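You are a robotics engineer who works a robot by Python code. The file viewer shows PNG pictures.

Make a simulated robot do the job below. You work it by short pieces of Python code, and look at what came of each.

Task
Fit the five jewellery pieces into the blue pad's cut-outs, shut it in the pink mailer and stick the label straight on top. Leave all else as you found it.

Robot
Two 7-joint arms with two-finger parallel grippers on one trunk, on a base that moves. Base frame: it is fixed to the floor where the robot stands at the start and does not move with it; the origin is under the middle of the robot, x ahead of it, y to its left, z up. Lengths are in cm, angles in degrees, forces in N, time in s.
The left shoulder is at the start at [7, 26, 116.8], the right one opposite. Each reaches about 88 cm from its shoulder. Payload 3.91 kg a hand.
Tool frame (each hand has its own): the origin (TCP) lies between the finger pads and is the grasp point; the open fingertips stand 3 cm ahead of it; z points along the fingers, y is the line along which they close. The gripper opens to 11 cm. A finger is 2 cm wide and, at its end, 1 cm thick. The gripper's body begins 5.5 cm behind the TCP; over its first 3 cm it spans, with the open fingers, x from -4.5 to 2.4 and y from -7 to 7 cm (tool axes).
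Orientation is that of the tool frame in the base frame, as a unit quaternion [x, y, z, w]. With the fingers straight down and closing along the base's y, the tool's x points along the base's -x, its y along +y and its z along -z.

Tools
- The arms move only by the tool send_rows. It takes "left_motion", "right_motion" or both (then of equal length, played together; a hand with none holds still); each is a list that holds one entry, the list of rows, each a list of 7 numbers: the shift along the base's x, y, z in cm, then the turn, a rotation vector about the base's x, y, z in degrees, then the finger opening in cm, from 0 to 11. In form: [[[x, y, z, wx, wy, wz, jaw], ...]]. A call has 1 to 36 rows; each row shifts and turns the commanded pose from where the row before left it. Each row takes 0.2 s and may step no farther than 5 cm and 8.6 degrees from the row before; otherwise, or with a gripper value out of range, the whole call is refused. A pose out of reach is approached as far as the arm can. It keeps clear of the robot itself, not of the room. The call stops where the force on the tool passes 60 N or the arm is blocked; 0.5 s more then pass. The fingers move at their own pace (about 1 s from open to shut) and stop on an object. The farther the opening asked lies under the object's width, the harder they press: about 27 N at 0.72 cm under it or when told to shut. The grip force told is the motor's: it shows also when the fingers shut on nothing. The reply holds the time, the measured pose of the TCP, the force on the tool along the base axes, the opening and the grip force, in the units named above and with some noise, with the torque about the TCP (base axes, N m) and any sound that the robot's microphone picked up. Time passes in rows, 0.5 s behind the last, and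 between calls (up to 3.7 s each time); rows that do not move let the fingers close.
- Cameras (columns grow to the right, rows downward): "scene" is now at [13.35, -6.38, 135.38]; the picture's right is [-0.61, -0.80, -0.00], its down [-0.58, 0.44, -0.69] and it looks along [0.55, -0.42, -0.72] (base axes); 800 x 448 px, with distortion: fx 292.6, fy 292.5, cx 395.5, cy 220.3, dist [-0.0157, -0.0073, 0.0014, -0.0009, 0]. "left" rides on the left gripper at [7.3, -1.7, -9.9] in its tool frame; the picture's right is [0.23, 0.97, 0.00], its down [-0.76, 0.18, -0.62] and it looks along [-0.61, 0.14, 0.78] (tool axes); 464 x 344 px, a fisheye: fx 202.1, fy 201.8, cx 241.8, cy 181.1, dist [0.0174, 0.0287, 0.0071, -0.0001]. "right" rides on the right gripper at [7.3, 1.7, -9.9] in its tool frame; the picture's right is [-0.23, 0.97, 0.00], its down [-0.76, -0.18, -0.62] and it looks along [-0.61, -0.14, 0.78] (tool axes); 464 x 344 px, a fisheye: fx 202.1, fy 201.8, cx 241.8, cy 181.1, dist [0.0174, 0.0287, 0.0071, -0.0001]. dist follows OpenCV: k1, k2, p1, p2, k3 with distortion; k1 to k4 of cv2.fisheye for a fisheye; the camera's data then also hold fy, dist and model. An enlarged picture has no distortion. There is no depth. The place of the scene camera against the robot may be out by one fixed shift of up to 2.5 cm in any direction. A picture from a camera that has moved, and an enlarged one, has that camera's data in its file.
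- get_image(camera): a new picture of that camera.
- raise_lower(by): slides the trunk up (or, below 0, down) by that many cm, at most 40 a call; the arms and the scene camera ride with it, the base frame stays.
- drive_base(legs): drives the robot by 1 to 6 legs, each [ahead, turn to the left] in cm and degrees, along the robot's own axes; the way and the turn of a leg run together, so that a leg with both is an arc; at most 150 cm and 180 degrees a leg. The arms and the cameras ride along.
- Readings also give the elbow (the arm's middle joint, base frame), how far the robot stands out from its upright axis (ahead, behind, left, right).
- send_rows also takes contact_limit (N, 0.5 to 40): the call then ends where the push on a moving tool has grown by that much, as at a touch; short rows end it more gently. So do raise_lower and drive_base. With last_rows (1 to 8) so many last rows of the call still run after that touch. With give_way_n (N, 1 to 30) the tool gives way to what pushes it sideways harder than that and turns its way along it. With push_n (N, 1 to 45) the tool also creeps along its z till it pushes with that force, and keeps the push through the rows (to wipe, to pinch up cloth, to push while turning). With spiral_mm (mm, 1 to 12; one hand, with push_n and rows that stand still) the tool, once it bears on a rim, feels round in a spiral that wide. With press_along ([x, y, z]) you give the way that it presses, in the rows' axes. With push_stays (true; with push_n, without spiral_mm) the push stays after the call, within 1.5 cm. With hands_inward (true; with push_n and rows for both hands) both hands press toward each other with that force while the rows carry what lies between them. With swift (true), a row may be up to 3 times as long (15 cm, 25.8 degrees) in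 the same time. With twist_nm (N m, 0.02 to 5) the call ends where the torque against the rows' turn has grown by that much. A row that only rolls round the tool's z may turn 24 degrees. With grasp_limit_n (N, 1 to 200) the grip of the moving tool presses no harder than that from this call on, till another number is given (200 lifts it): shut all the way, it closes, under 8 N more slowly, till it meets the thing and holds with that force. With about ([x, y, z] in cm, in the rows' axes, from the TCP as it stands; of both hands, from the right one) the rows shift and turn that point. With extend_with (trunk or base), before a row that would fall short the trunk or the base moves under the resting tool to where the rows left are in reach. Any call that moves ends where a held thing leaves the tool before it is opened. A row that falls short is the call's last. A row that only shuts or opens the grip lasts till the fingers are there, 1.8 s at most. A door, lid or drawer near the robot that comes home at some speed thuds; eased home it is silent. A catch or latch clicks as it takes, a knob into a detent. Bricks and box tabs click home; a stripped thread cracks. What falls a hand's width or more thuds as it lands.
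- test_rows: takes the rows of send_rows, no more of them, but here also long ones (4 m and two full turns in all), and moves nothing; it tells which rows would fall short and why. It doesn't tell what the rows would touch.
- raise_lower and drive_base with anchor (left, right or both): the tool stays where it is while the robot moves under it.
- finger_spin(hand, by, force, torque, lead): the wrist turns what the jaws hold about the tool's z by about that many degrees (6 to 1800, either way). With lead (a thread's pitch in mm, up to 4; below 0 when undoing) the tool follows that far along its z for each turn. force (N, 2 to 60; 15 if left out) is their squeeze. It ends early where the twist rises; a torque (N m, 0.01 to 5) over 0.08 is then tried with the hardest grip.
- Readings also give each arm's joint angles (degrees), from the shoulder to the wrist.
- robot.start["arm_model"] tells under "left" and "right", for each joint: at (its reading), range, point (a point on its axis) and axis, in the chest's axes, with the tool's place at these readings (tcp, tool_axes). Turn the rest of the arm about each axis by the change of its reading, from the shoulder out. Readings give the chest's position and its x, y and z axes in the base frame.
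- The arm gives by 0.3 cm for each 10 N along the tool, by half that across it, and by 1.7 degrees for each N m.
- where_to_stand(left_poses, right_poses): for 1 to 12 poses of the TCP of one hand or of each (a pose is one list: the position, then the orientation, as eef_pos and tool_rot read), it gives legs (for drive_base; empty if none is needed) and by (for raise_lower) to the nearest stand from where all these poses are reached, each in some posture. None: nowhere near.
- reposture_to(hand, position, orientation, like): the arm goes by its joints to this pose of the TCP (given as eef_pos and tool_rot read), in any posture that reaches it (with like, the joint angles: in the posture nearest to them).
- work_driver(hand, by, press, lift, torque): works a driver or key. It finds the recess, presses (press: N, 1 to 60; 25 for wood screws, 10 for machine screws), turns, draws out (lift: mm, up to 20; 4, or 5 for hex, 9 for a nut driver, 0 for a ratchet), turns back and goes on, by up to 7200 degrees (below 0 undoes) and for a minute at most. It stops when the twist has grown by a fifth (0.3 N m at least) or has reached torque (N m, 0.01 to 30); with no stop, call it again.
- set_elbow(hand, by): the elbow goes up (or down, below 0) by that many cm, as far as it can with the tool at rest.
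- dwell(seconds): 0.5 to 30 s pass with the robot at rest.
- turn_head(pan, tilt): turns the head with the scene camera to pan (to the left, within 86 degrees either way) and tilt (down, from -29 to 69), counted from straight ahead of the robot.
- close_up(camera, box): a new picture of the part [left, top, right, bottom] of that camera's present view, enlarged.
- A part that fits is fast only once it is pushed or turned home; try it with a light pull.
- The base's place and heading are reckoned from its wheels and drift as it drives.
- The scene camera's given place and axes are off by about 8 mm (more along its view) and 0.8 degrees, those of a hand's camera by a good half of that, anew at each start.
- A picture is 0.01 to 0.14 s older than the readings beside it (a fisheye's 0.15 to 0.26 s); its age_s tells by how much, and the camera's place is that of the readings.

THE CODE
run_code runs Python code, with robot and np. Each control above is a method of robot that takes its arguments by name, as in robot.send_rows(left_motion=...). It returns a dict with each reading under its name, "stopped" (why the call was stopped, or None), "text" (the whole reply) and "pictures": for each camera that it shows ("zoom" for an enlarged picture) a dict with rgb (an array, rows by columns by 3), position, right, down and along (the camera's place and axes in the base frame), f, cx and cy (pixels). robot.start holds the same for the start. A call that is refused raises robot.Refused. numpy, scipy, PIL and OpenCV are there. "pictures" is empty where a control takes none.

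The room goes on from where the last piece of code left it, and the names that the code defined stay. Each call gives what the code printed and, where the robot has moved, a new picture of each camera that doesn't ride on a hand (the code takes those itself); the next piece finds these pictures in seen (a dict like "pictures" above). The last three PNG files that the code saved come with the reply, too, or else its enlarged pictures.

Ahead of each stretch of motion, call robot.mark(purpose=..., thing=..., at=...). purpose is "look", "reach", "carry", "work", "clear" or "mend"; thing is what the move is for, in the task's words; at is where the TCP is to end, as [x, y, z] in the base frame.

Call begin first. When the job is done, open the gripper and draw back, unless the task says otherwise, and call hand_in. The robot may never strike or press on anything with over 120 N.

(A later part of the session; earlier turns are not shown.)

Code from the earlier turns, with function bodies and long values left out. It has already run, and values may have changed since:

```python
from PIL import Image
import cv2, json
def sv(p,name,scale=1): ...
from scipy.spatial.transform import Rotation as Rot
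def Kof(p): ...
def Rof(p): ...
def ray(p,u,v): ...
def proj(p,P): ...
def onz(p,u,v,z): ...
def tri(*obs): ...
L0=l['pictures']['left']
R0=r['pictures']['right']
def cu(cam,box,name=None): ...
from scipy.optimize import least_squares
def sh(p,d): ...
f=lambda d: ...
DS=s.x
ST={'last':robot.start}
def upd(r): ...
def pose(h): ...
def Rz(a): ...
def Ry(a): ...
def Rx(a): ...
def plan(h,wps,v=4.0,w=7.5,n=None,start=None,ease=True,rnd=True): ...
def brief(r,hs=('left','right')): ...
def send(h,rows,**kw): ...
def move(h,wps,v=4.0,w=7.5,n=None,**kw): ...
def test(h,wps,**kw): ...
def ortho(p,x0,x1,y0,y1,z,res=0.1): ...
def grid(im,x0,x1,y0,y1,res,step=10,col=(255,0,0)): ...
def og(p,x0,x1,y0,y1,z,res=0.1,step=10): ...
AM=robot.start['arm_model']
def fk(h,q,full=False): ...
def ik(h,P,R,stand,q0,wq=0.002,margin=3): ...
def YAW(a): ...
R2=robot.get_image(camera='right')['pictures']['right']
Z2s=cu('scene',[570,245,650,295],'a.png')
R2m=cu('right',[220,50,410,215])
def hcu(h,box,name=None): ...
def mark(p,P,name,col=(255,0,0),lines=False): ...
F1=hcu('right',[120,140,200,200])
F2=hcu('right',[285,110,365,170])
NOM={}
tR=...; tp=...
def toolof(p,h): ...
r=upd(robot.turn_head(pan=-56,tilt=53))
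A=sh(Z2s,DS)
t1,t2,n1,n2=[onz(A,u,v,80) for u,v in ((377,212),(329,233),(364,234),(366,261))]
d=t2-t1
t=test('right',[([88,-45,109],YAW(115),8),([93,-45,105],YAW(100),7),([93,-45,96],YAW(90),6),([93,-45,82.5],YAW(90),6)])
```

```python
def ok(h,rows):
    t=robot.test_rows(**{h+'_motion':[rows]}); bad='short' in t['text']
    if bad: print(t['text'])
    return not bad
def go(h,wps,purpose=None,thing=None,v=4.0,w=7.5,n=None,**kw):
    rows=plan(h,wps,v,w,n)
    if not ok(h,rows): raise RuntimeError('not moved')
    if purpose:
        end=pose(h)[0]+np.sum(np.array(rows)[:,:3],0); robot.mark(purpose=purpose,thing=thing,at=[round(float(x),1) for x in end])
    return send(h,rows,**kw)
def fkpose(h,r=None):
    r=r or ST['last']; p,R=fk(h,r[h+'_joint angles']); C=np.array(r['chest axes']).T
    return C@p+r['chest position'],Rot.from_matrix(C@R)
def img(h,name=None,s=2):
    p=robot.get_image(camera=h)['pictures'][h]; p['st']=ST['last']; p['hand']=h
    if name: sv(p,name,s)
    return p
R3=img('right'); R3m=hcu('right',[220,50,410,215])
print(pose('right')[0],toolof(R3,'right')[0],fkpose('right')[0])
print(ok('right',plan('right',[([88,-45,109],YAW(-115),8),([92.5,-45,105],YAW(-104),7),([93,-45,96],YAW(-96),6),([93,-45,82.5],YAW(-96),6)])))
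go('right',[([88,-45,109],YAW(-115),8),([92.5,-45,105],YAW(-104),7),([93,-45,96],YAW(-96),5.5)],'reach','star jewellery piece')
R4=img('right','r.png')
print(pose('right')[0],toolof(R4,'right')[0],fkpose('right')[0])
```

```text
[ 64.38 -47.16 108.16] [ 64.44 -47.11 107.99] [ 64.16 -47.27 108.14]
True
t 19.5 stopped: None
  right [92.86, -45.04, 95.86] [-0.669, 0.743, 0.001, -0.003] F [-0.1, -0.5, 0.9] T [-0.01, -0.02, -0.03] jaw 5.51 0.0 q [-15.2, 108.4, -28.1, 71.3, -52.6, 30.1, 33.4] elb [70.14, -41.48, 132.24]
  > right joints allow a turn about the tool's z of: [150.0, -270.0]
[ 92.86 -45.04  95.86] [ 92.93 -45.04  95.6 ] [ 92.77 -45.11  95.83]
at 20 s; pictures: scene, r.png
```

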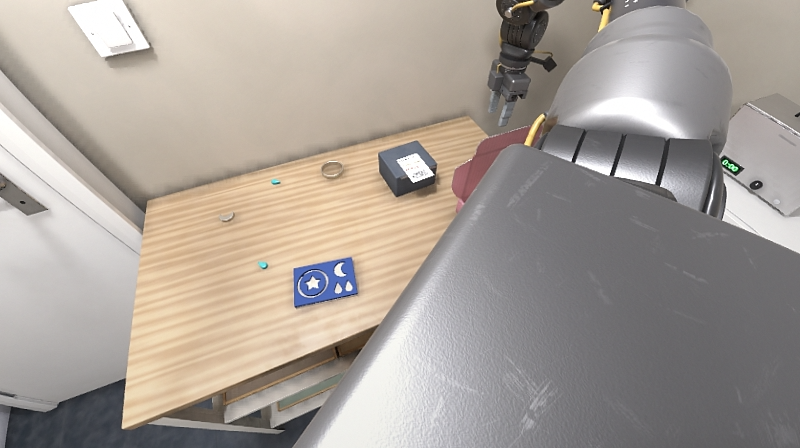

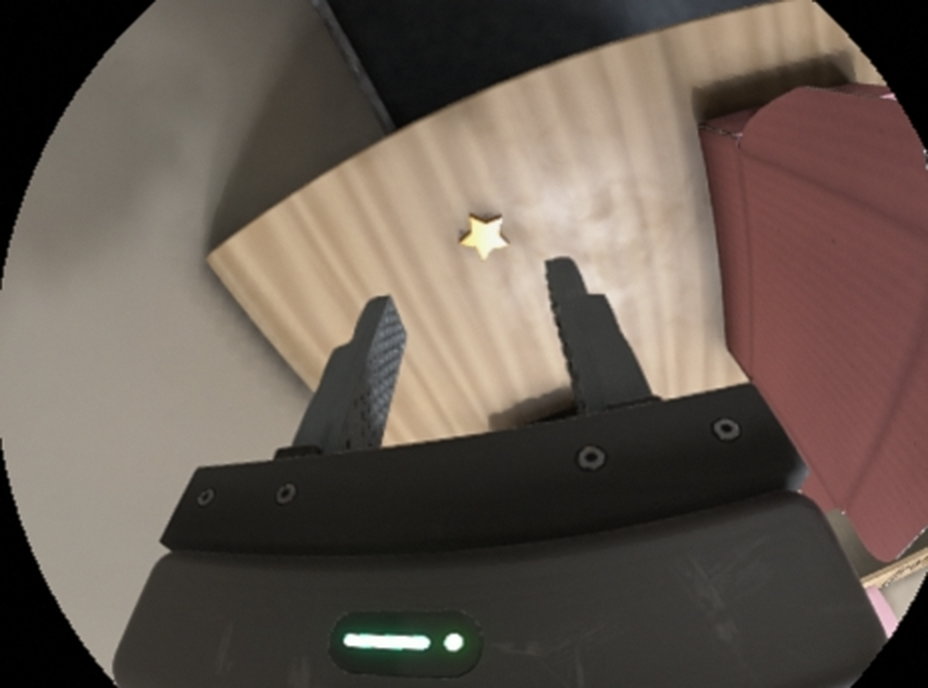

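```python
def hcu(h,box,name=None,s=2):
    p=cu(h,box); p['st']=ST['last']; p['hand']=h
    if name: sv(p,name,s)
    return p
R4s=hcu('right',[202,78,282,158],'a.png'); F3=hcu('right',[165,125,245,205],'b.png'); F4=hcu('right',[250,110,330,190],'c.png')
Z4g=cu('scene',[470,50,570,130])
R4m=hcu('right',[330,20,464,154])
```

```text
at 20 s; pictures: a.png, b.png, c.png
```

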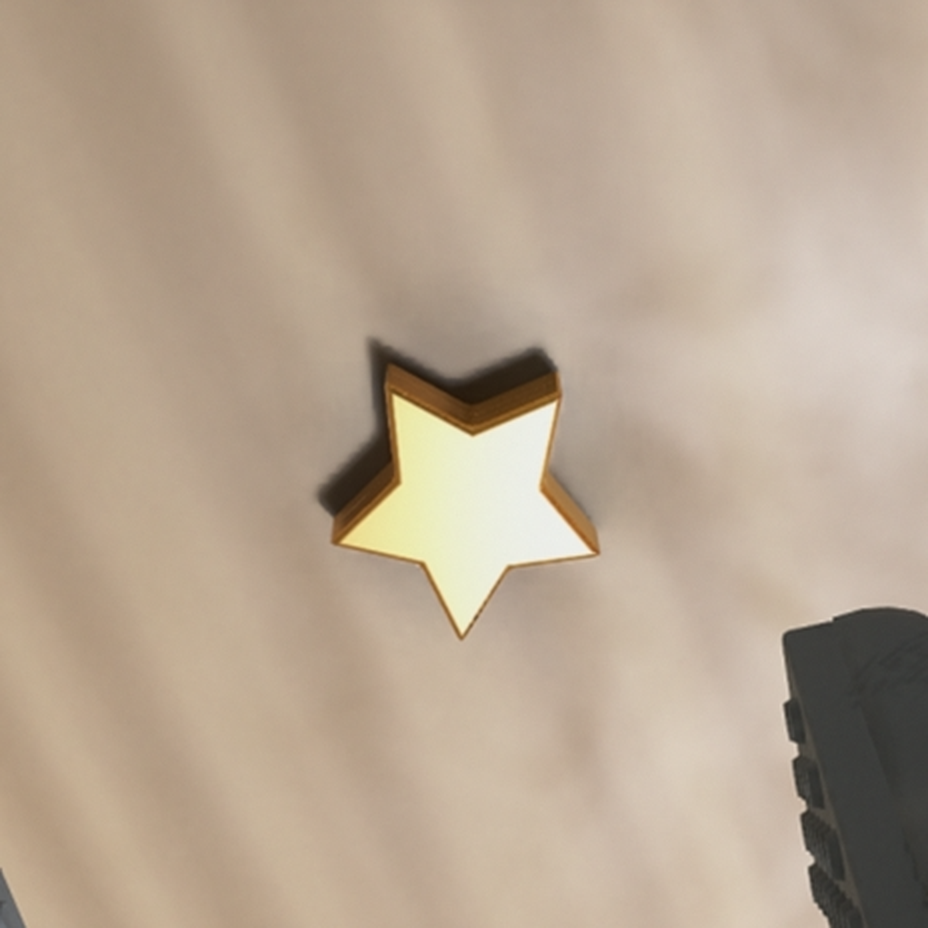

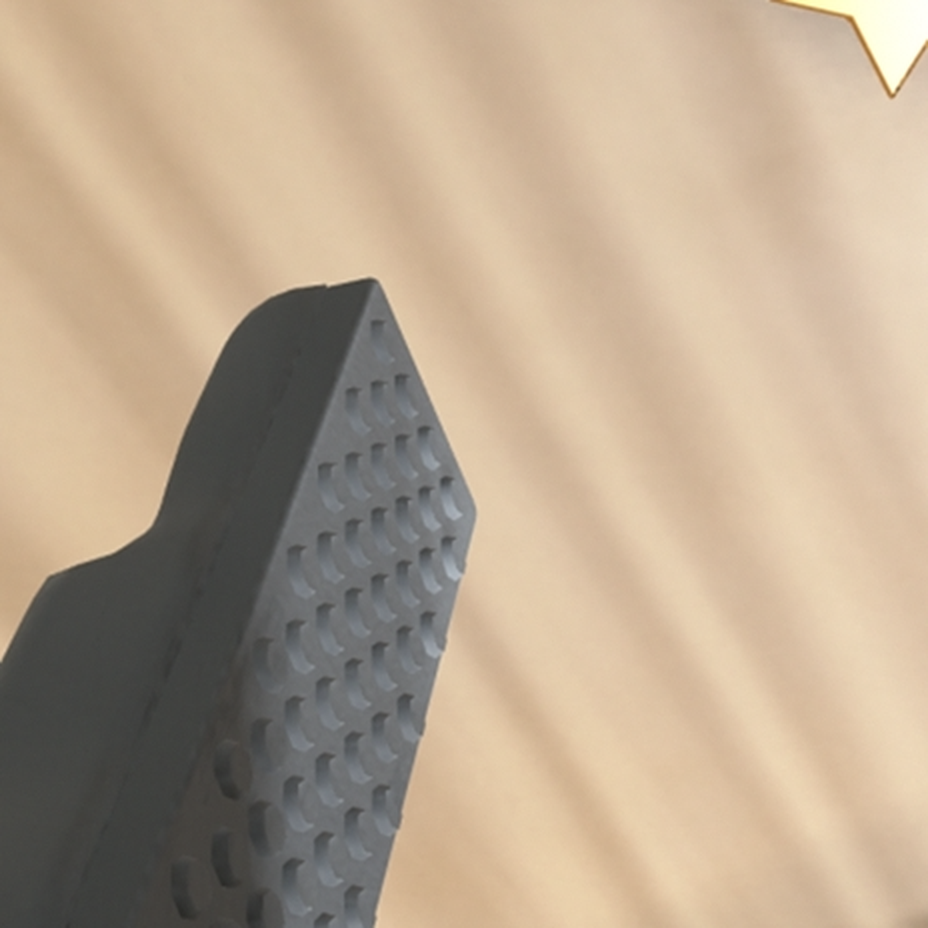

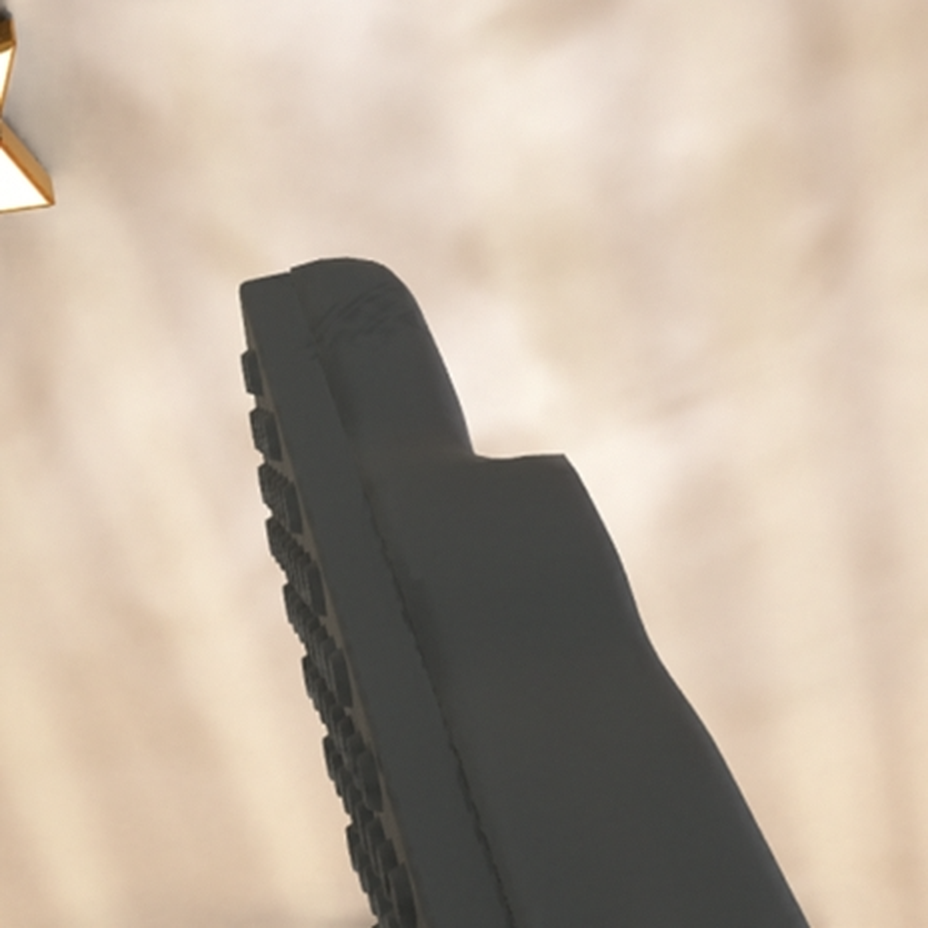

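```python
def h2(u,v): return (u+.5)/2-.5,(v+.5)/2-.5
CAL={'right':np.zeros(6),'left':np.zeros(6)}
def intool(p,h,c=None):
    c=CAL[h] if c is None else c
    q=dict(p); M=(Rot.from_rotvec(np.radians(c[3:]))*NOM[h][1]).as_matrix()
    q['position']=NOM[h][0]+c[:3]; q['right'],q['down'],q['along']=M.T; return q
def inworld(p,h,tp=None,c=None):
    t,R=toolof(p,h) if tp is None else tp
    q=intool(p,h,c); q['position']=t+R.apply(q['position'])
    for k in('right','down','along'): q[k]=R.apply(np.array(q[k]))
    return q
FO=[(F1,1,-1,10.99,(268,164)),(F1,-1,-1,10.99,(325,262)),(F2,1,1,10.99,(134.5,171)),(F2,-1,1,10.99,(134.5,290)),
    (F3,1,-1,5.5,h2(375,278)),(F3,-1,-1,5.5,h2(478,513)),(F4,1,1,5.5,h2(239,283))]
def fres(c,g,h='right',FO=FO):
    return np.concatenate([proj(intool(p,h,c),[sx*g[0],sy*(j/2+g[1]),g[2]])[0]-uv for p,sx,sy,j,uv in FO])
def f(x): return np.concatenate([fres(x[:6],x[6:])/1.0,x[:3]/0.4,x[3:6]/0.4,(x[6:]-[0.97,0.03,3.0])/[0.04,0.04,0.03]])
s=least_squares(f,np.r_[np.zeros(6),1,0,3]); print(np.round(s.x,3).tolist(),fres(s.x[:6],s.x[6:]),np.sqrt(np.diag(np.linalg.inv(s.jac.T@s.jac))))
CAL['right']=s.x[:6]
tips4=[h2(*a) for a in [(391,389),(561,398),(599,553),(461,640),(333,544)]]
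W=inworld(R4s,'right')
for zz in (79.5,80,80.5):
    T=np.array([onz(W,u,v,zz) for u,v in tips4]); c=T.mean(0); d=T-c
    print(zz,c,np.linalg.norm(d,axis=1),np.degrees(np.arctan2(d[:,1],d[:,0]))%72)
T=np.array([onz(W,u,v,80) for u,v in tips4])
for hh in (0.8,1.0,1.2): print(hh,proj(W,T-[0,0,hh])*2+.5)
```

```text
[-0.245, 0.359, 0.163, -0.009, -0.204, -0.026, 0.973, 0.064, 2.999] [ 0.08 -1.17 -0.21  0.5  -0.42 -0.27  0.47 -0.98  0.36 -0.28 -0.18  0.72 -0.08  1.29] [0.08 0.07 0.07 0.22 0.35 0.13 0.01 0.02 0.03]
79.5 [ 93.2  -42.43  79.5 ] [1.77 1.78 1.79 1.8  1.82] [67.85 67.6  69.37 67.76 68.16]
80 [ 93.14 -42.61  80.  ] [1.74 1.75 1.75 1.76 1.78] [67.85 67.6  69.37 67.76 68.16]
80.5 [ 93.09 -42.79  80.5 ] [1.71 1.72 1.72 1.73 1.75] [67.85 67.6  69.37 67.76 68.16]
0.8 [[392.41 367.68]
 [558.26 376.53]
 [595.5  528.89]
 [460.72 614.55]
 [335.7  520.02]]
1.0 [[392.75 362.52]
 [557.59 371.32]
 [594.65 523.03]
 [460.65 608.36]
 [336.36 514.19]]
1.2 [[393.09 357.41]
 [556.94 366.18]
 [593.81 517.25]
 [460.58 602.25]
 [337.   508.44]]
at 20 s; pictures: none, as the robot has not moved
```

```python
go('right',[([93.35,-42.6,86],YAW(-94),4.6)],'reach','star jewellery piece',v=3.5)
R5=img('right'); print(pose('right')[0],toolof(R5,'right')[0],fkpose('right')[0])
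def hz(h,P,half=40,name=None,full=None):
    full=full or img(h); u,v=proj(inworld(full,h),P)[0]
    u=int(np.clip(u,half,464-half)); v=int(np.clip(v,half,344-half))
    return hcu(h,[u-half,v-half,u+half,v+half],name)
R5s=hz('right',[93.15,-42.6,80],42,'a.png',R5)
for zz in (79.5,80,80.5):
    T=np.array([onz(W,u,v,zz) for u,v in tips4]); print(zz,(proj(inworld(R5s,'right'),T)*2+.5).round(0).tolist())
```

```text
t 20.8 stopped: None
  right [93.48, -42.7, 86.05] [-0.682, 0.731, 0.001, 0.002] F [0.0, 0.2, 0.1] T [-0.05, 0.02, -0.03] jaw 4.69 0.1 q [-47.2, 103.1, -4.1, 68.5, -42.0, 25.6, 37.5] elb [72.92, -40.14, 125.97]
  > right joints allow a turn about the tool's z of: [140.0, -250.0]
[ 93.48 -42.7   86.05] [ 93.51 -42.68  85.88] [ 93.37 -42.71  86.03]
79.5 [[352.0, 316.0], [613.0, 339.0], [659.0, 565.0], [449.0, 680.0], [260.0, 540.0]]
80 [[351.0, 320.0], [615.0, 342.0], [661.0, 571.0], [449.0, 687.0], [258.0, 545.0]]
80.5 [[349.0, 323.0], [617.0, 346.0], [664.0, 577.0], [449.0, 694.0], [256.0, 551.0]]
at 21 s; pictures: scene, a.png
```

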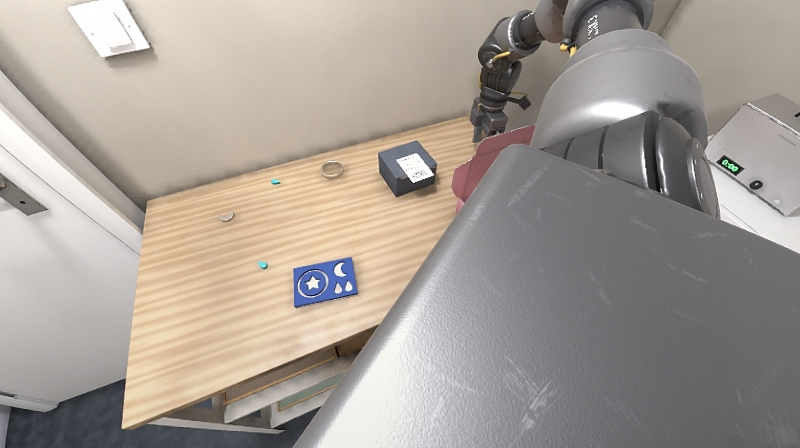

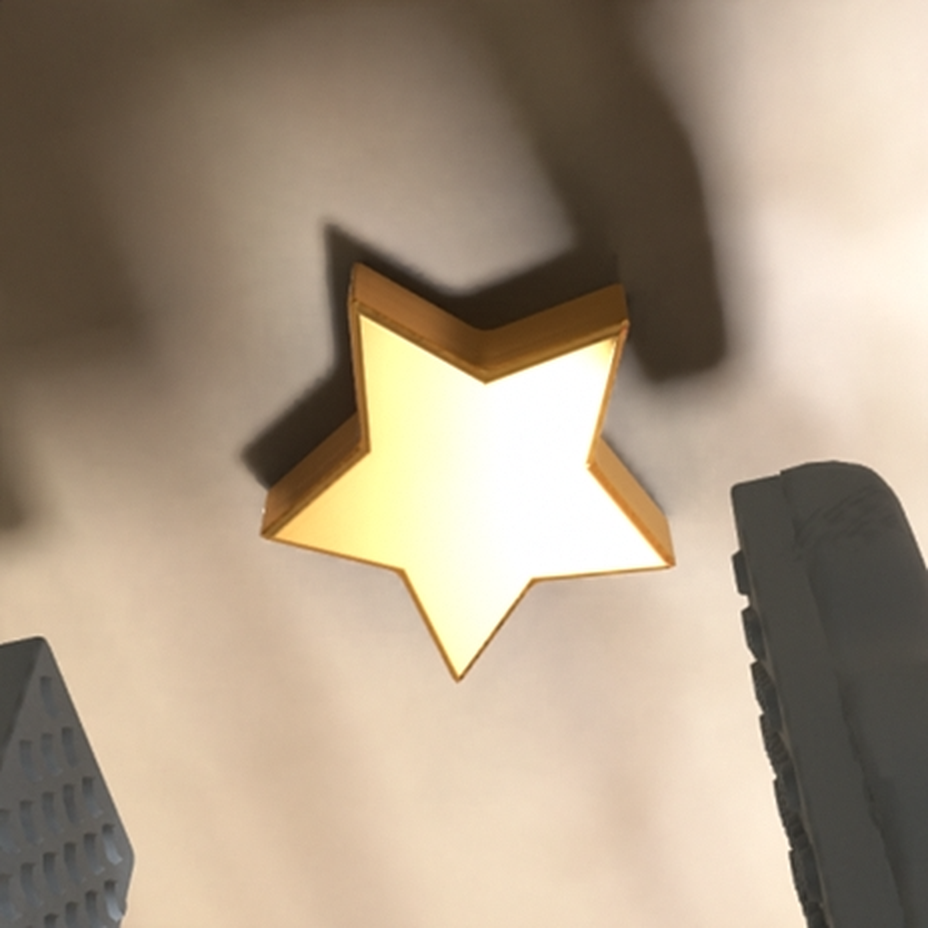

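```python
tips5=[h2(*a) for a in [(355,305),(629,325),(676,566),(458,682),(262,536)]]
W4=inworld(R4s,'right');W5=inworld(R5s,'right')
def starfit(Wc,tips,zz):
    T=np.array([onz(Wc,u,v,zz) for u,v in tips]); c=T.mean(0); d=T-c
    return c,np.linalg.norm(d,axis=1).mean(),np.degrees(np.angle(np.exp(5j*np.arctan2(d[:,1],d[:,0])).mean())/5)%72
def blobarea(Wc,zz,c):
    o=ortho(Wc,c[0]-2.2,c[0]+2.2,c[1]-2.2,c[1]+2.2,zz,0.01); m=(o[...,0]>238)&(o[...,1]>190)
    n,lb,st,ce=cv2.connectedComponentsWithStats(m.astype(np.uint8)); k=lb[220,220]; return np.sqrt(st[k,4])*0.01
for zz in (80,80.5,81,81.5):
    a=starfit(W4,tips4,zz);b=starfit(W5,tips5,zz); print(zz,a,b,blobarea(W4,zz,a[0]),blobarea(W5,zz,b[0]))
o4=og(inworld(R4,'right'),75,118,-60,-25,79.5,0.08,5);o5=og(inworld(R5,'right'),75,118,-60,-25,79.5,0.08,5)
Image.fromarray(np.hstack([o4,o5])).save('a.png'); sv(R5,'r.png',2)
for p in (R4,R5): print(np.degrees((toolof(p,'right')[1]*YAW(-95).inv()).as_rotvec()),np.degrees((fkpose('right',p['st'])[1]*YAW(-95).inv()).as_rotvec()),np.degrees((Rot.from_quat(p['st']['right_tool_rot'])*YAW(-95).inv()).as_rotvec()))
```

```text
80 (array([ 93.14, -42.61,  80.  ]), np.float64(1.7573642800733236), np.float64(68.14896209160862)) (array([ 93.05, -42.67,  80.  ]), np.float64(1.8045318165938053), np.float64(68.2145148145849)) 4.364378535370185 2.1428252378577213
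80.5 (array([ 93.09, -42.79,  80.5 ]), np.float64(1.7227127937987814), np.float64(68.14896209160855)) (array([ 92.98, -42.89,  80.5 ]), np.float64(1.7466099234734664), np.float64(68.21451481458483)) 4.366096654908135 2.0742950609785487
81 (array([ 93.03, -42.97,  81.  ]), np.float64(1.6880613075242419), np.float64(68.14896209160862)) (array([ 92.91, -43.12,  81.  ]), np.float64(1.6886880303531258), np.float64(68.21451481458486)) 4.367608041021996 2.00539272961682
81.5 (array([ 92.97, -43.16,  81.5 ]), np.float64(1.6534098212497021), np.float64(68.14896209160848)) (array([ 92.85, -43.34,  81.5 ]), np.float64(1.6307661372327875), np.float64(68.21451481458482)) 4.369290560262615 1.9368014869882768
[-0.08  0.2  -0.81] [-0.11  0.27 -0.95] [-0.15  0.33 -1.  ]
[ 0.28 -0.17  1.1 ] [ 0.32 -0.11  0.93] [ 0.24 -0.09  1.03]
at 21 s; pictures: a.png, r.png
```

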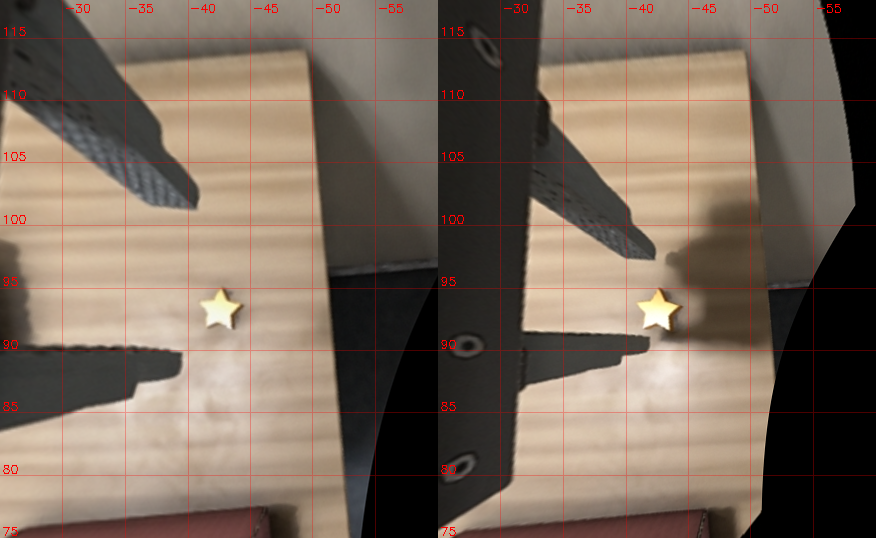

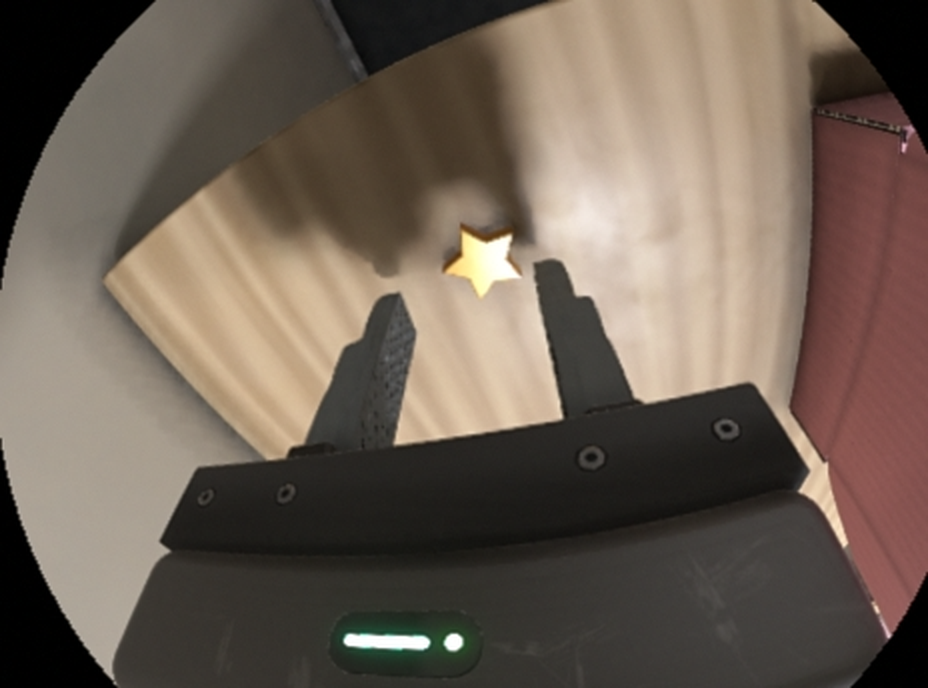

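```python
def rel(h,d,R=None,jaw=None): return (pose(h)[0]+np.array(d,float),R,jaw)
go('right',[rel('right',[-0.40,-0.38,-1.5],YAW(-93.8)),rel('right',[-0.40,-0.38,-2.5],YAW(-93.8))],'reach','star jewellery piece',v=1.0)
R6=img('right','r.png'); print(pose('right')[0],toolof(R6,'right')[0],fkpose('right')[0])
R6s=hz('right',[93.1,-43.05,80.85],48,'a.png',R6)
T=np.array([onz(W5,u,v,80.85) for u,v in tips5]); print((proj(inworld(R6s,'right'),T)*2+.5).round(0).tolist())
```

```text
t 22.0 stopped: None
  right [93.07, -43.02, 83.55] [-0.682, 0.731, 0.001, 0.002] F [-0.8, -0.4, -0.5] T [0.04, 0.0, 0.02] jaw 4.69 0.1 q [-56.3, 102.9, 0.2, 67.5, -36.8, 25.8, 39.6] elb [73.31, -39.75, 124.78]
  > right joints allow a turn about the tool's z of: [140.0, -240.0]
[ 93.07 -43.02  83.55] [ 93.19 -43.07  83.42] [ 92.94 -43.08  83.55]
[[366.0, 307.0], [642.0, 325.0], [690.0, 549.0], [474.0, 656.0], [277.0, 522.0]]
at 22 s; pictures: scene, r.png, a.png
```

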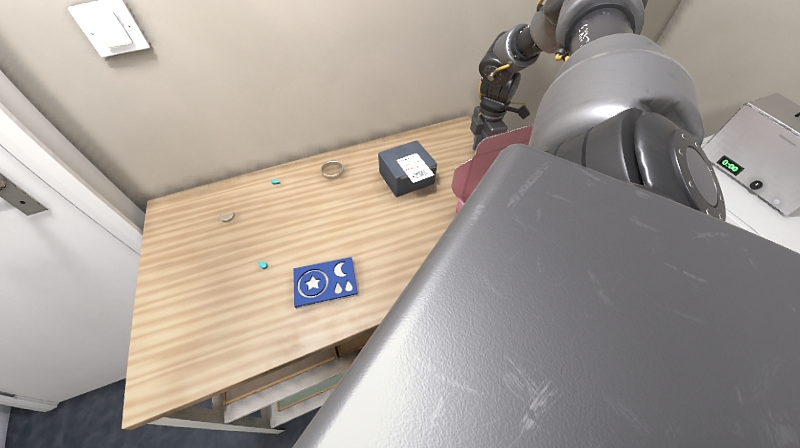

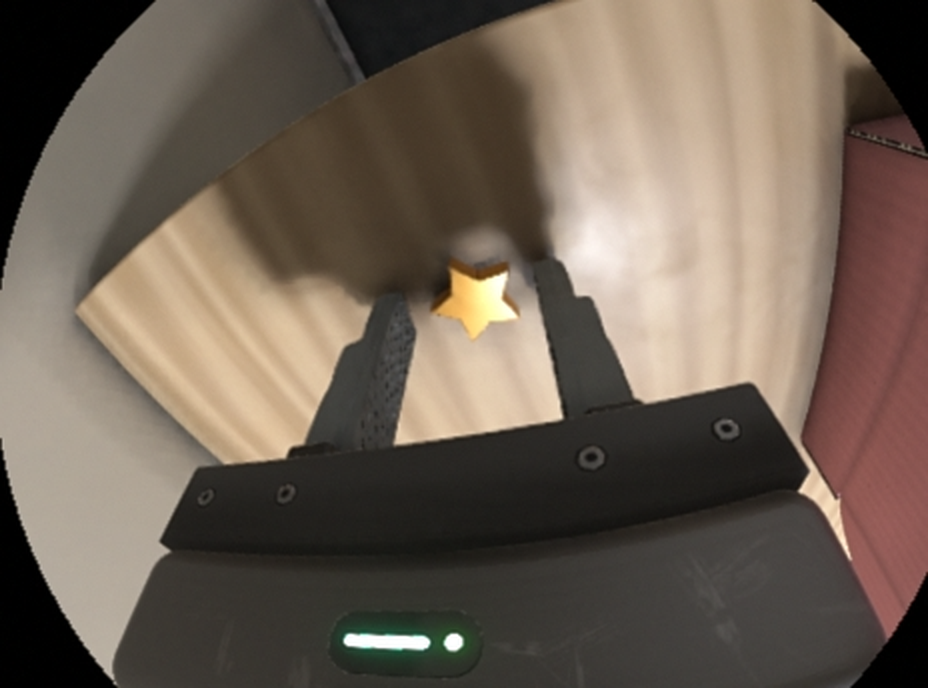

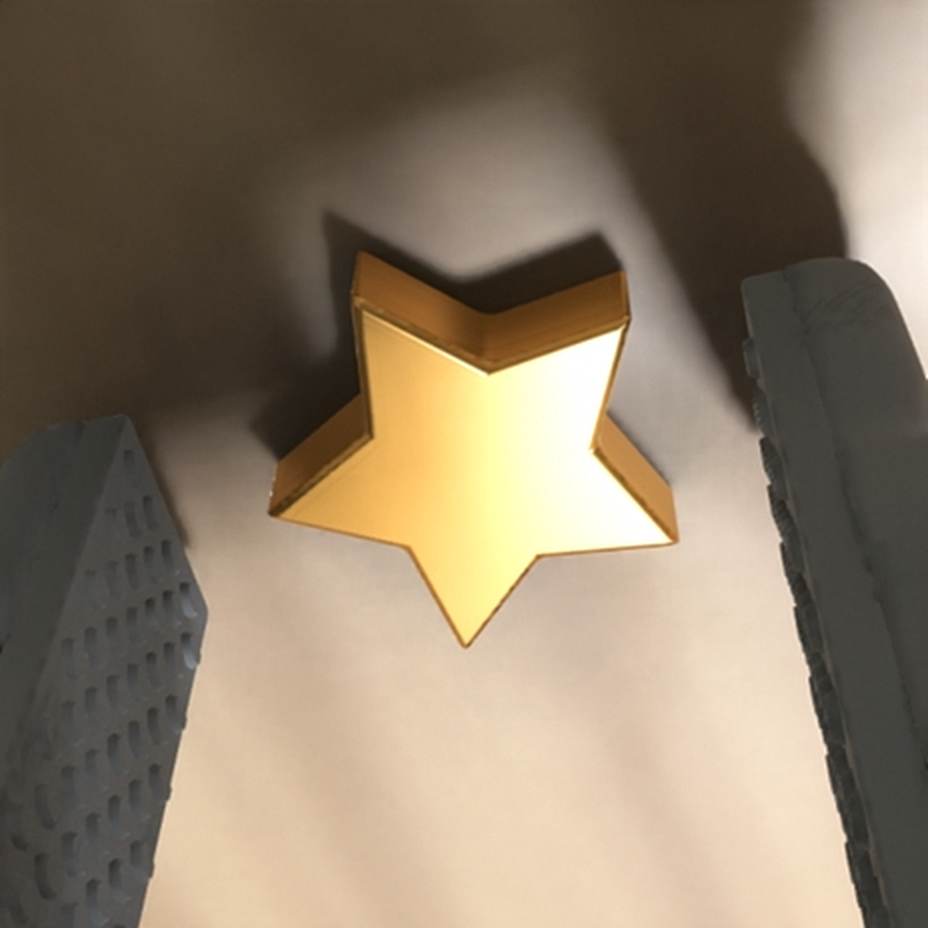

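```python
tips6=[h2(*a) for a in [(355,298),(629,318),(679,543),(466,648),(268,515)]]
print(starfit(inworld(R6s,'right'),tips6,80.85),starfit(W5,tips5,80.85),starfit(intool(R6s,'right'),tips6,2.57))
def grip(h,j,n=1,**kw):
    return send(h,[[0,0,0,0,0,0,float(j)]]*n,**kw)
grip('right',0,grasp_limit_n=12)
R7s=hz('right',[93.1,-43.05,80.85],48,'a.png')
```

```text
(array([ 92.99, -43.14,  80.85]), np.float64(1.6939022655197298), np.float64(68.31433188981993)) (array([ 92.93, -43.05,  80.85]), np.float64(1.7060645982892304), np.float64(68.21451481458497)) (array([0.09, 0.2 , 2.57]), np.float64(1.6913695554410495), np.float64(53.76007285583893))
t 23.5 stopped: None
  right [93.07, -43.0, 83.52] [-0.684, 0.73, 0.001, -0.002] F [-0.5, -0.1, -0.4] T [0.03, 0.02, -0.02] jaw 3.15 10.2 q [-56.9, 103.3, 0.4, 67.5, -36.7, 25.8, 39.7] elb [73.66, -39.63, 125.17]
  > left_mean force: [0.11, 0.12, -0.08]
  > right_mean force: [0.01, -0.02, -0.1]
  > right joints allow a turn about the tool's z of: [140.0, -240.0]
at 24 s; pictures: scene, a.png
```

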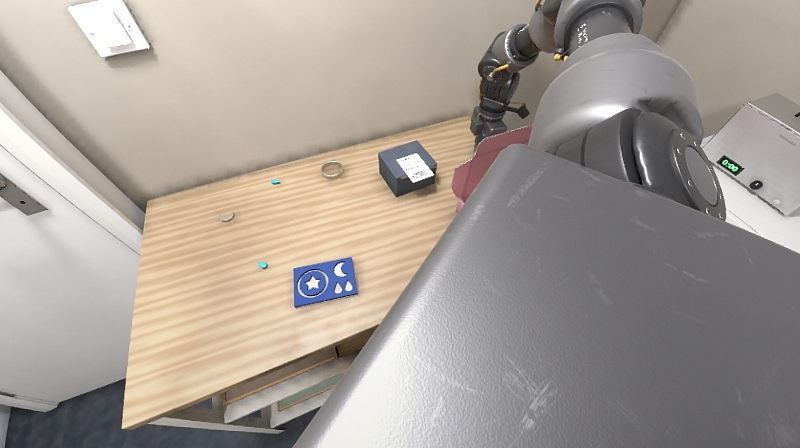

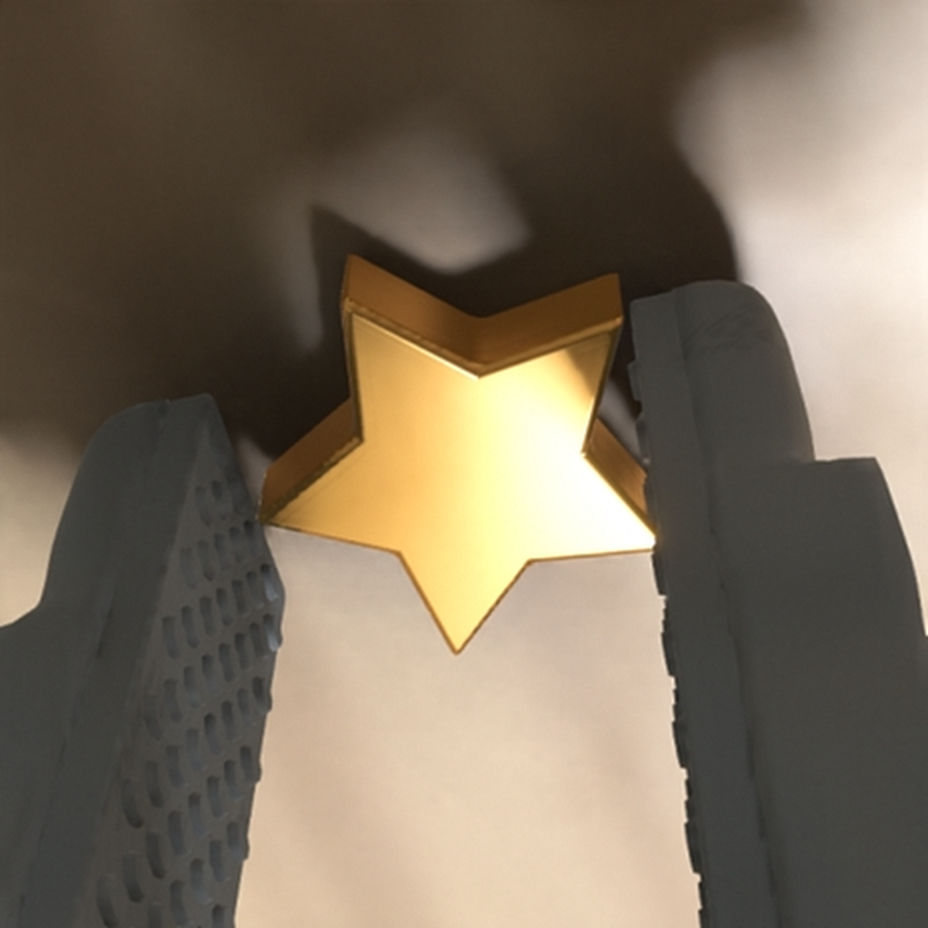

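```python
go('right',[([93,-43,88],None,0),([92,-40,98],YAW(-85),0)],'carry','star jewellery piece')
def tz(h,Pt,half=48,name=None):
    full=img(h); u,v=proj(intool(full,h),Pt)[0]
    u=int(np.clip(u,half,464-half)); v=int(np.clip(v,half,344-half))
    return hcu(h,[u-half,v-half,u+half,v+half],name)
R8s=tz('right',[0,0,2.6],48,'a.png')
def stand():
    r=ST['last']; c=r['chest position']; a=r['chest axes'][0]; return (c[0],c[1],np.degrees(np.arctan2(a[1],a[0])),c[2])
def jpath(h,q1,n=10):
    q0=np.array(ST['last'][h+'_joint angles']); x,y,hd,zc=stand(); C=Rz(hd).as_matrix()
    for s_ in np.linspace(0,1,n+1):
        p,R,pts=fk(h,q0+(q1-q0)*s_,True); print('   ',C@p+[x,y,zc],(C@R)[:,2],'elb',C@pts[3]+[x,y,zc])
for P in ([85,-15,99],[72,6,97]):
    q,e,el=ik('right',P,YAW(-30),stand(),[90,40,-115,80,-60,0,0]); print(P,q,e); jpath('right',q)
```

```text
t 25.0 stopped: None
  right [91.96, -40.2, 98.04] [0.736, -0.677, 0.001, -0.001] F [0.9, 0.1, -0.7] T [0.0, -0.02, -0.02] jaw 3.15 10.3 q [-11.2, 113.6, -29.9, 83.5, -50.1, 27.2, 32.8] elb [69.65, -40.83, 135.79]
  > right joints allow a turn about the tool's z of: [150.0, -260.0]
[85, -15, 99] [ 124.14   72.25 -128.4   113.41  -81.      6.85   16.37] 0.0013009395498262354
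    [ 91.84 -40.27  98.09] [ 0. -0. -1.] elb [ 69.59 -40.68 135.72]
    [ 88.68 -40.81  95.82] [-0.03  0.06 -1.  ] elb [ 67.59 -43.57 133.6 ]
    [ 85.98 -39.33  93.04] [-0.07  0.12 -0.99] elb [ 66.4  -45.5  130.75]
    [ 83.94 -36.23  90.47] [-0.11  0.19 -0.98] elb [ 66.11 -46.38 127.66]
    [ 82.57 -32.06  88.65] [-0.16  0.23 -0.96] elb [ 66.71 -46.27 124.81]
    [ 81.81 -27.48  87.89] [-0.2   0.25 -0.95] elb [ 68.03 -45.28 122.64]
    [ 81.57 -23.09  88.24] [-0.22  0.25 -0.94] elb [ 69.84 -43.64 121.49]
    [ 81.8  -19.39  89.63] [-0.22  0.21 -0.95] elb [ 71.81 -41.62 121.55]
    [ 82.48 -16.71  91.95] [-0.18  0.16 -0.97] elb [ 73.59 -39.52 122.9 ]
    [ 83.59 -15.22  95.09] [-0.11  0.08 -0.99] elb [ 74.86 -37.64 125.44]
    [ 85. -15.  99.] [-0.  0. -1.] elb [ 75.29 -36.23 128.94]
[72, 6, 97] [ 105.87   39.49 -111.81  126.3   -73.54    3.11   62.99] 0.0017723136979677753
    [ 91.84 -40.27  98.09] [ 0. -0. -1.] elb [ 69.59 -40.68 135.72]
    [ 87.61 -38.43  92.88] [-0.07  0.11 -0.99] elb [ 68.25 -43.74 131.51]
    [ 84.03 -33.64  88.15] [-0.14  0.21 -0.97] elb [ 67.98 -45.05 126.7 ]
    [ 81.06 -26.81  84.79] [-0.23  0.3  -0.93] elb [ 68.83 -44.58 122.02]
    [ 78.48 -19.05  83.26] [-0.3   0.35 -0.89] elb [ 70.67 -42.44 118.14]
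    [ 76.11 -11.45  83.48] [-0.37  0.35 -0.86] elb [ 73.22 -38.9  115.62]
    [73.92 -4.86 85.07] [-0.41  0.32 -0.86] elb [ 76.05 -34.34 114.88]
    [72.1   0.21 87.49] [-0.4   0.25 -0.88] elb [ 78.69 -29.21 116.1 ]
    [70.97  3.61 90.33] [-0.33  0.16 -0.93] elb [ 80.65 -23.96 119.25]
    [70.88  5.45 93.44] [-0.19  0.08 -0.98] elb [ 81.49 -19.03 124.07]
    [72.  6. 97.] [-0. -0. -1.] elb [ 80.87 -14.78 130.14]
at 25 s; pictures: scene, a.png
```

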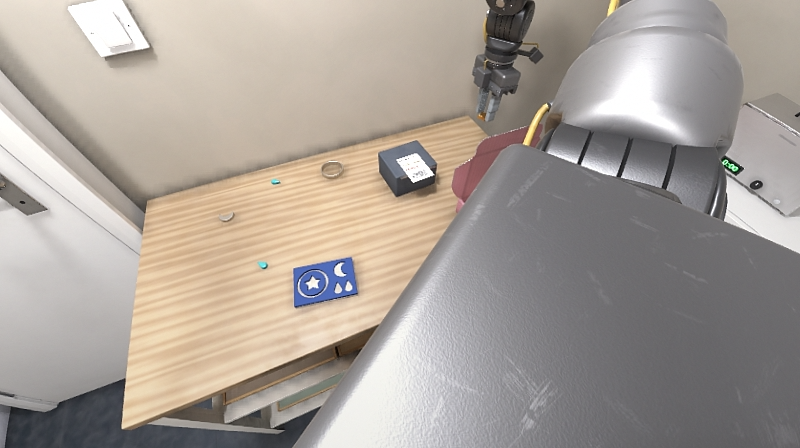

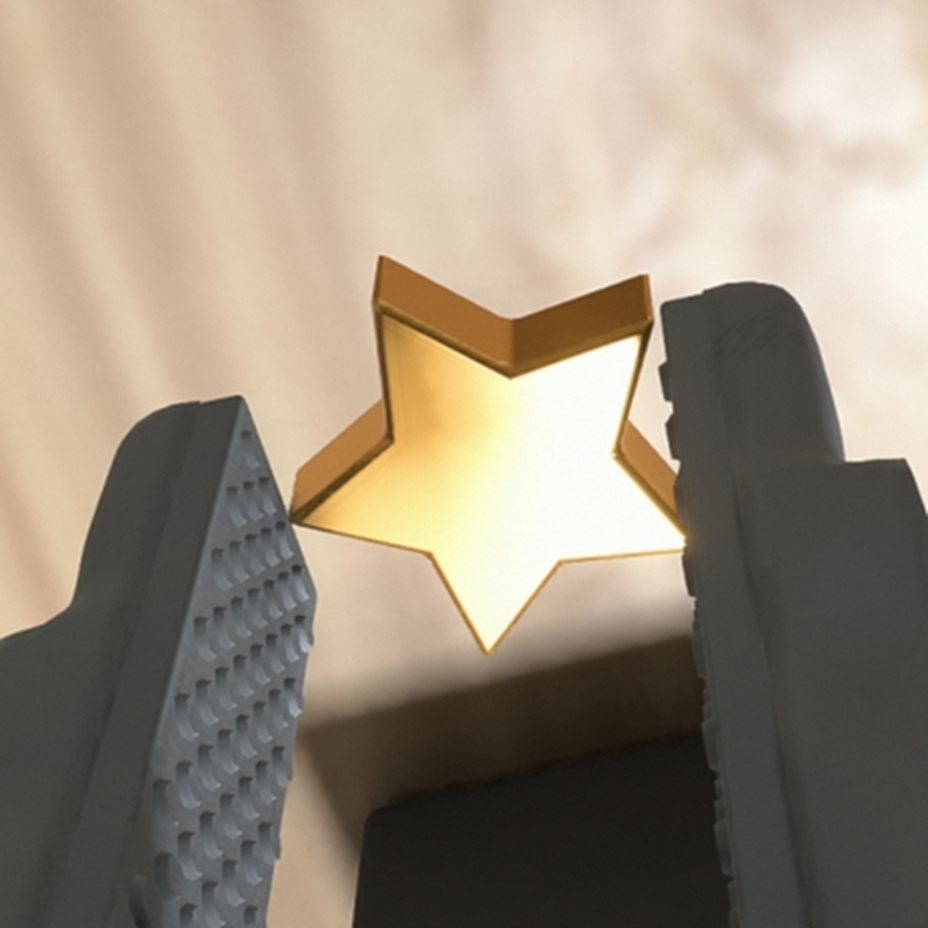

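```python
def selfmotion(h,P,R,st,q0,j,vals):
    x,y,hd,zc=st; C=Rz(hd).as_matrix(); Pc=C.T@(np.array(P)-[x,y,zc]); Rc=C.T@R.as_matrix(); q=np.array(q0,float)
    for v in vals:
        def f(q):
            p,Rm,pts=fk(h,q,True); return np.concatenate([p-Pc,np.degrees(Rot.from_matrix(Rm@Rc.T).as_rotvec())*0.3,[(q[j]-v) if j>=0 else pts[3][2]+zc-v]])
        s=least_squares(f,q); q=s.x; print('  ',v,q,round(s.cost,3),C@fk(h,q,True)[2][3]+[x,y,zc])
q0=ST['last']['right_joint angles']
selfmotion('right',*pose('right'),stand(),q0,0,range(-10,110,15))
s46=(22.1,0,46,122.7)
selfmotion('right',*pose('right'),s46,q0,0,range(-10,110,15))
print(ok('right',plan('right',[([88,-18,97],YAW(-65),0),([68,9,92],YAW(-23),0),([67,9,85],YAW(-23),0)])))
```

```text
-10 [-10.   111.87 -27.82  82.45 -53.95  26.03  30.76] 0.0 [ 69.51 -41.2  134.86]
   5 [  5.    99.24 -18.21  76.03 -79.31  12.04  18.59] 0.0 [ 68.74 -44.16 128.13]
   20 [ 20.    93.51 -21.8   72.63 -89.17   3.64  14.68] 0.0 [ 68.8  -44.54 124.85]
   35 [ 35.    91.93 -33.38  71.57 -91.92   0.95  13.75] 0.0 [ 68.87 -44.53 123.9 ]
   50 [ 50.    91.35 -46.94  71.12 -93.05  -0.21  13.39] 0.0 [ 68.91 -44.51 123.51]
   65 [ 65.    91.09 -61.11  70.86 -93.7   -0.88  13.19] 0.0 [ 68.93 -44.5  123.28]
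   80 [ 80.    90.96 -75.5   70.67 -94.17  -1.37  13.05] 0.0 [ 68.95 -44.48 123.12]
   95 [ 95.    90.92 -89.99  70.51 -94.56  -1.79  12.94] 0.0 [ 68.96 -44.47 122.98]
   -10 [-10.   122.51 -63.1   87.75 -15.36  34.02  46.89] 0.0 [ 72.79 -32.98 140.22]
   5 [  5.   117.7  -60.08  85.91 -36.79  30.8   35.89] 0.0 [ 70.78 -37.01 138.01]
   20 [ 20.   113.03 -59.62  83.17 -54.22  25.6   27.04] 0.0 [ 69.53 -39.92 134.87]
   35 [ 35.   109.25 -61.93  80.28 -67.33  19.57  20.61] 0.0 [ 68.87 -41.7  131.67]
   50 [ 50.   106.52 -66.54  77.62 -77.08  13.51  16.16] 0.0 [ 68.59 -42.65 128.84]
   65 [ 65.   104.69 -72.77  75.22 -84.62   7.7   13.06] 0.0 [ 68.54 -43.09 126.4 ]
   80 [ 80.   103.57 -79.99  73.01 -90.82   2.11  10.85] 0.0 [ 68.63 -43.21 124.28]
   95 [ 95.   103.02 -87.68  70.88 -96.3   -3.45   9.22] 0.0 [ 68.83 -43.09 122.37]
right hand would fall short: row 14, 15, 16, 17 (row 14: joint 1, 2 at its end (1 is at the shoulder); short by 2.9 cm and 3.0 degrees; another posture of the arm reaches the last pose; with extend_with the robot looks for a place from which the rows are in reach)
False
at 25 s; pictures: scene
```

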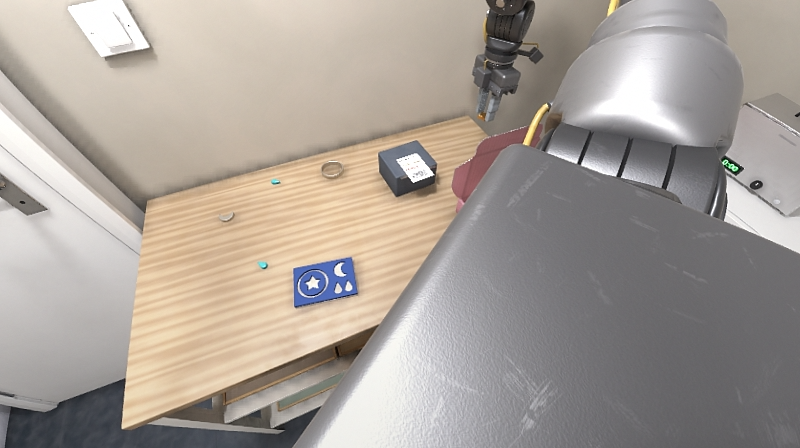

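```python
def wfk(h,q,st=None):
    x,y,hd,zc=st or stand(); C=Rz(hd).as_matrix(); p,R,pts=fk(h,q,True); return C@p+[x,y,zc],C@R,pts@C.T+[x,y,zc]
q0=np.array(ST['last']['right_joint angles'])
def cost(q):
    res=[]
    for s_ in np.linspace(0.1,1,10):
        p,R,pts=wfk('right',q0+(q-q0)*s_)
        res+= [2*max(0,96.5-p[2]), 2*max(0,p[0]-97), 2*max(0,15-np.hypot(p[0]-76,max(0,p[1]+28)))]
    res+=list((p-[84,-2,100])*0.15)+list(np.degrees((Rot.from_matrix(R)*YAW(-40).inv()).as_rotvec())*0.1)+[max(0,70-q[0])*.3,max(0,q[1]-62)*.3]
    return np.array(res)
rg=np.array(AM['right']['range'])
s=least_squares(cost,[90,55,-100,80,-75,5,10],bounds=(rg[:,0]+6,rg[:,1]-6)); qT=s.x; print(qT,s.cost); jpath('right',qT)
```

```text
[ 80.41  70.9  -50.29 102.72 -78.    13.87  24.58] 16.614760068005275
    [ 91.84 -40.27  98.09] [ 0. -0. -1.] elb [ 69.59 -40.68 135.72]
    [ 91.2  -38.07  97.1 ] [ 0.02  0.1  -1.  ] elb [ 68.38 -42.84 133.65]
    [ 90.91 -34.98  96.32] [ 0.03  0.2  -0.98] elb [ 67.67 -44.34 131.19]
    [ 90.94 -31.14  95.98] [ 0.04  0.29 -0.96] elb [ 67.51 -45.13 128.56]
    [ 91.18 -26.71  96.31] [ 0.04  0.38 -0.92] elb [ 67.89 -45.21 125.99]
    [ 91.52 -21.91  97.42] [ 0.04  0.46 -0.89] elb [ 68.78 -44.62 123.7 ]
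    [ 91.81 -16.95  99.4 ] [ 0.04  0.53 -0.85] elb [ 70.09 -43.41 121.9 ]
    [ 91.92 -12.03 102.21] [ 0.04  0.58 -0.81] elb [ 71.71 -41.68 120.75]
    [ 91.73  -7.35 105.79] [ 0.04  0.63 -0.78] elb [ 73.48 -39.54 120.39]
    [ 91.15  -3.06 110.02] [ 0.05  0.66 -0.75] elb [ 75.25 -37.14 120.89]
    [ 90.12   0.7  114.75] [ 0.07  0.68 -0.73] elb [ 76.84 -34.61 122.28]
at 25 s; pictures: none, as the robot has not moved
```

```python
s47=(22.1,0,47,122.7)
qa,e,el=ik('right',*pose('right'),s47,[55,107,-70,77,-78,12,15]); print(qa,e,el)
for P,a in (([90,-5,98],-50),([82,2,98],-40),([75,8,98],-30)):
    qb,e,el=ik('right',P,YAW(a),s47,[90,50,-115,80,-70,0,0]); print(P,qb,e)
    for s_ in np.linspace(0,1,7):
        p,R,pts=wfk('right',qa+(qb-qa)*s_,s47); print('   ',p,R[:,2],pts[3],pts[5])
```

```text
[ 55.08 107.39 -70.4   77.19 -78.29  12.66  15.1 ] 1.37835889367324e-05 [ 68.55 -42.52 128.46]
[90, -5, 98] [ 117.55   71.27 -123.46  103.98  -81.      6.58   37.68] 0.001297354940625591
    [ 91.96 -40.2   98.04] [ 0.  0. -1.] [ 68.55 -42.52 128.46] [ 91.91 -40.21 117.04]
    [ 91.59 -33.13  93.85] [-0.06  0.07 -1.  ] [ 70.82 -41.14 125.11] [ 92.75 -34.42 112.77]
    [ 91.27 -25.76  91.69] [-0.11  0.1  -0.99] [ 73.35 -38.81 122.93] [ 93.3  -27.75 110.48]
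    [ 90.89 -18.83  91.37] [-0.13  0.11 -0.99] [ 75.88 -35.86 122.12] [ 93.35 -20.92 110.09]
    [ 90.49 -12.85  92.53] [-0.12  0.09 -0.99] [ 78.15 -32.6  122.75] [ 92.79 -14.56 111.32]
    [90.15 -8.19 94.84] [-0.08  0.05 -1.  ] [ 79.88 -29.36 124.75] [ 91.63  -9.15 113.76]
    [90. -5. 98.] [-0.  0. -1.] [ 80.83 -26.46 127.96] [ 90.01  -5.   117.  ]
[82, 2, 98] [ 109.69   63.65 -113.3   119.14  -81.      4.85   51.1 ] 0.0014811079016585993
    [ 91.96 -40.2   98.04] [ 0.  0. -1.] [ 68.55 -42.52 128.46] [ 91.91 -40.21 117.04]
    [ 91.45 -30.91  93.61] [-0.07  0.07 -0.99] [ 71.45 -40.59 124.92] [ 92.8  -32.29 112.51]
    [ 90.31 -21.64  91.6 ] [-0.12  0.11 -0.99] [ 74.47 -37.59 122.65] [ 92.67 -23.7  110.34]
    [ 88.55 -13.24  91.57] [-0.15  0.11 -0.98] [ 77.35 -33.82 121.82] [ 91.4  -15.34 110.24]
    [86.35 -6.33 92.97] [-0.14  0.09 -0.99] [ 79.81 -29.63 122.52] [ 89.01  -7.97 111.71]
    [84.05 -1.22 95.24] [-0.09  0.05 -0.99] [ 81.59 -25.34 124.66] [ 85.76  -2.11 114.15]
    [82.  2. 98.] [-0.  0. -1.] [ 82.44 -21.27 128.08] [ 82.01   2.   117.  ]
[75, 8, 98] [ 105.83   52.13 -108.54  127.26  -79.47    4.13   60.93] 0.0017599768947973921
    [ 91.96 -40.2   98.04] [ 0.  0. -1.] [ 68.55 -42.52 128.46] [ 91.91 -40.21 117.04]
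    [ 91.49 -28.61  93.01] [-0.08  0.08 -0.99] [ 72.32 -39.8  124.43] [ 93.06 -30.18 111.88]
    [ 89.62 -17.27  91.  ] [-0.15  0.12 -0.98] [ 76.   -35.7  121.92] [ 92.38 -19.56 109.66]
    [86.49 -7.37 91.3 ] [-0.18  0.12 -0.98] [ 79.27 -30.6  121.13] [ 89.82  -9.63 109.86]
    [82.56  0.29 93.04] [-0.16  0.09 -0.98] [ 81.78 -24.93 122.12] [ 85.67  -1.41 111.71]
    [78.49  5.38 95.45] [-0.11  0.05 -0.99] [ 83.21 -19.14 124.74] [ 80.49   4.51 114.32]
    [75.  8. 98.] [-0. -0. -1.] [ 83.34 -13.61 128.74] [ 75.01   8.   117.  ]
at 25 s; pictures: none, as the robot has not moved
```

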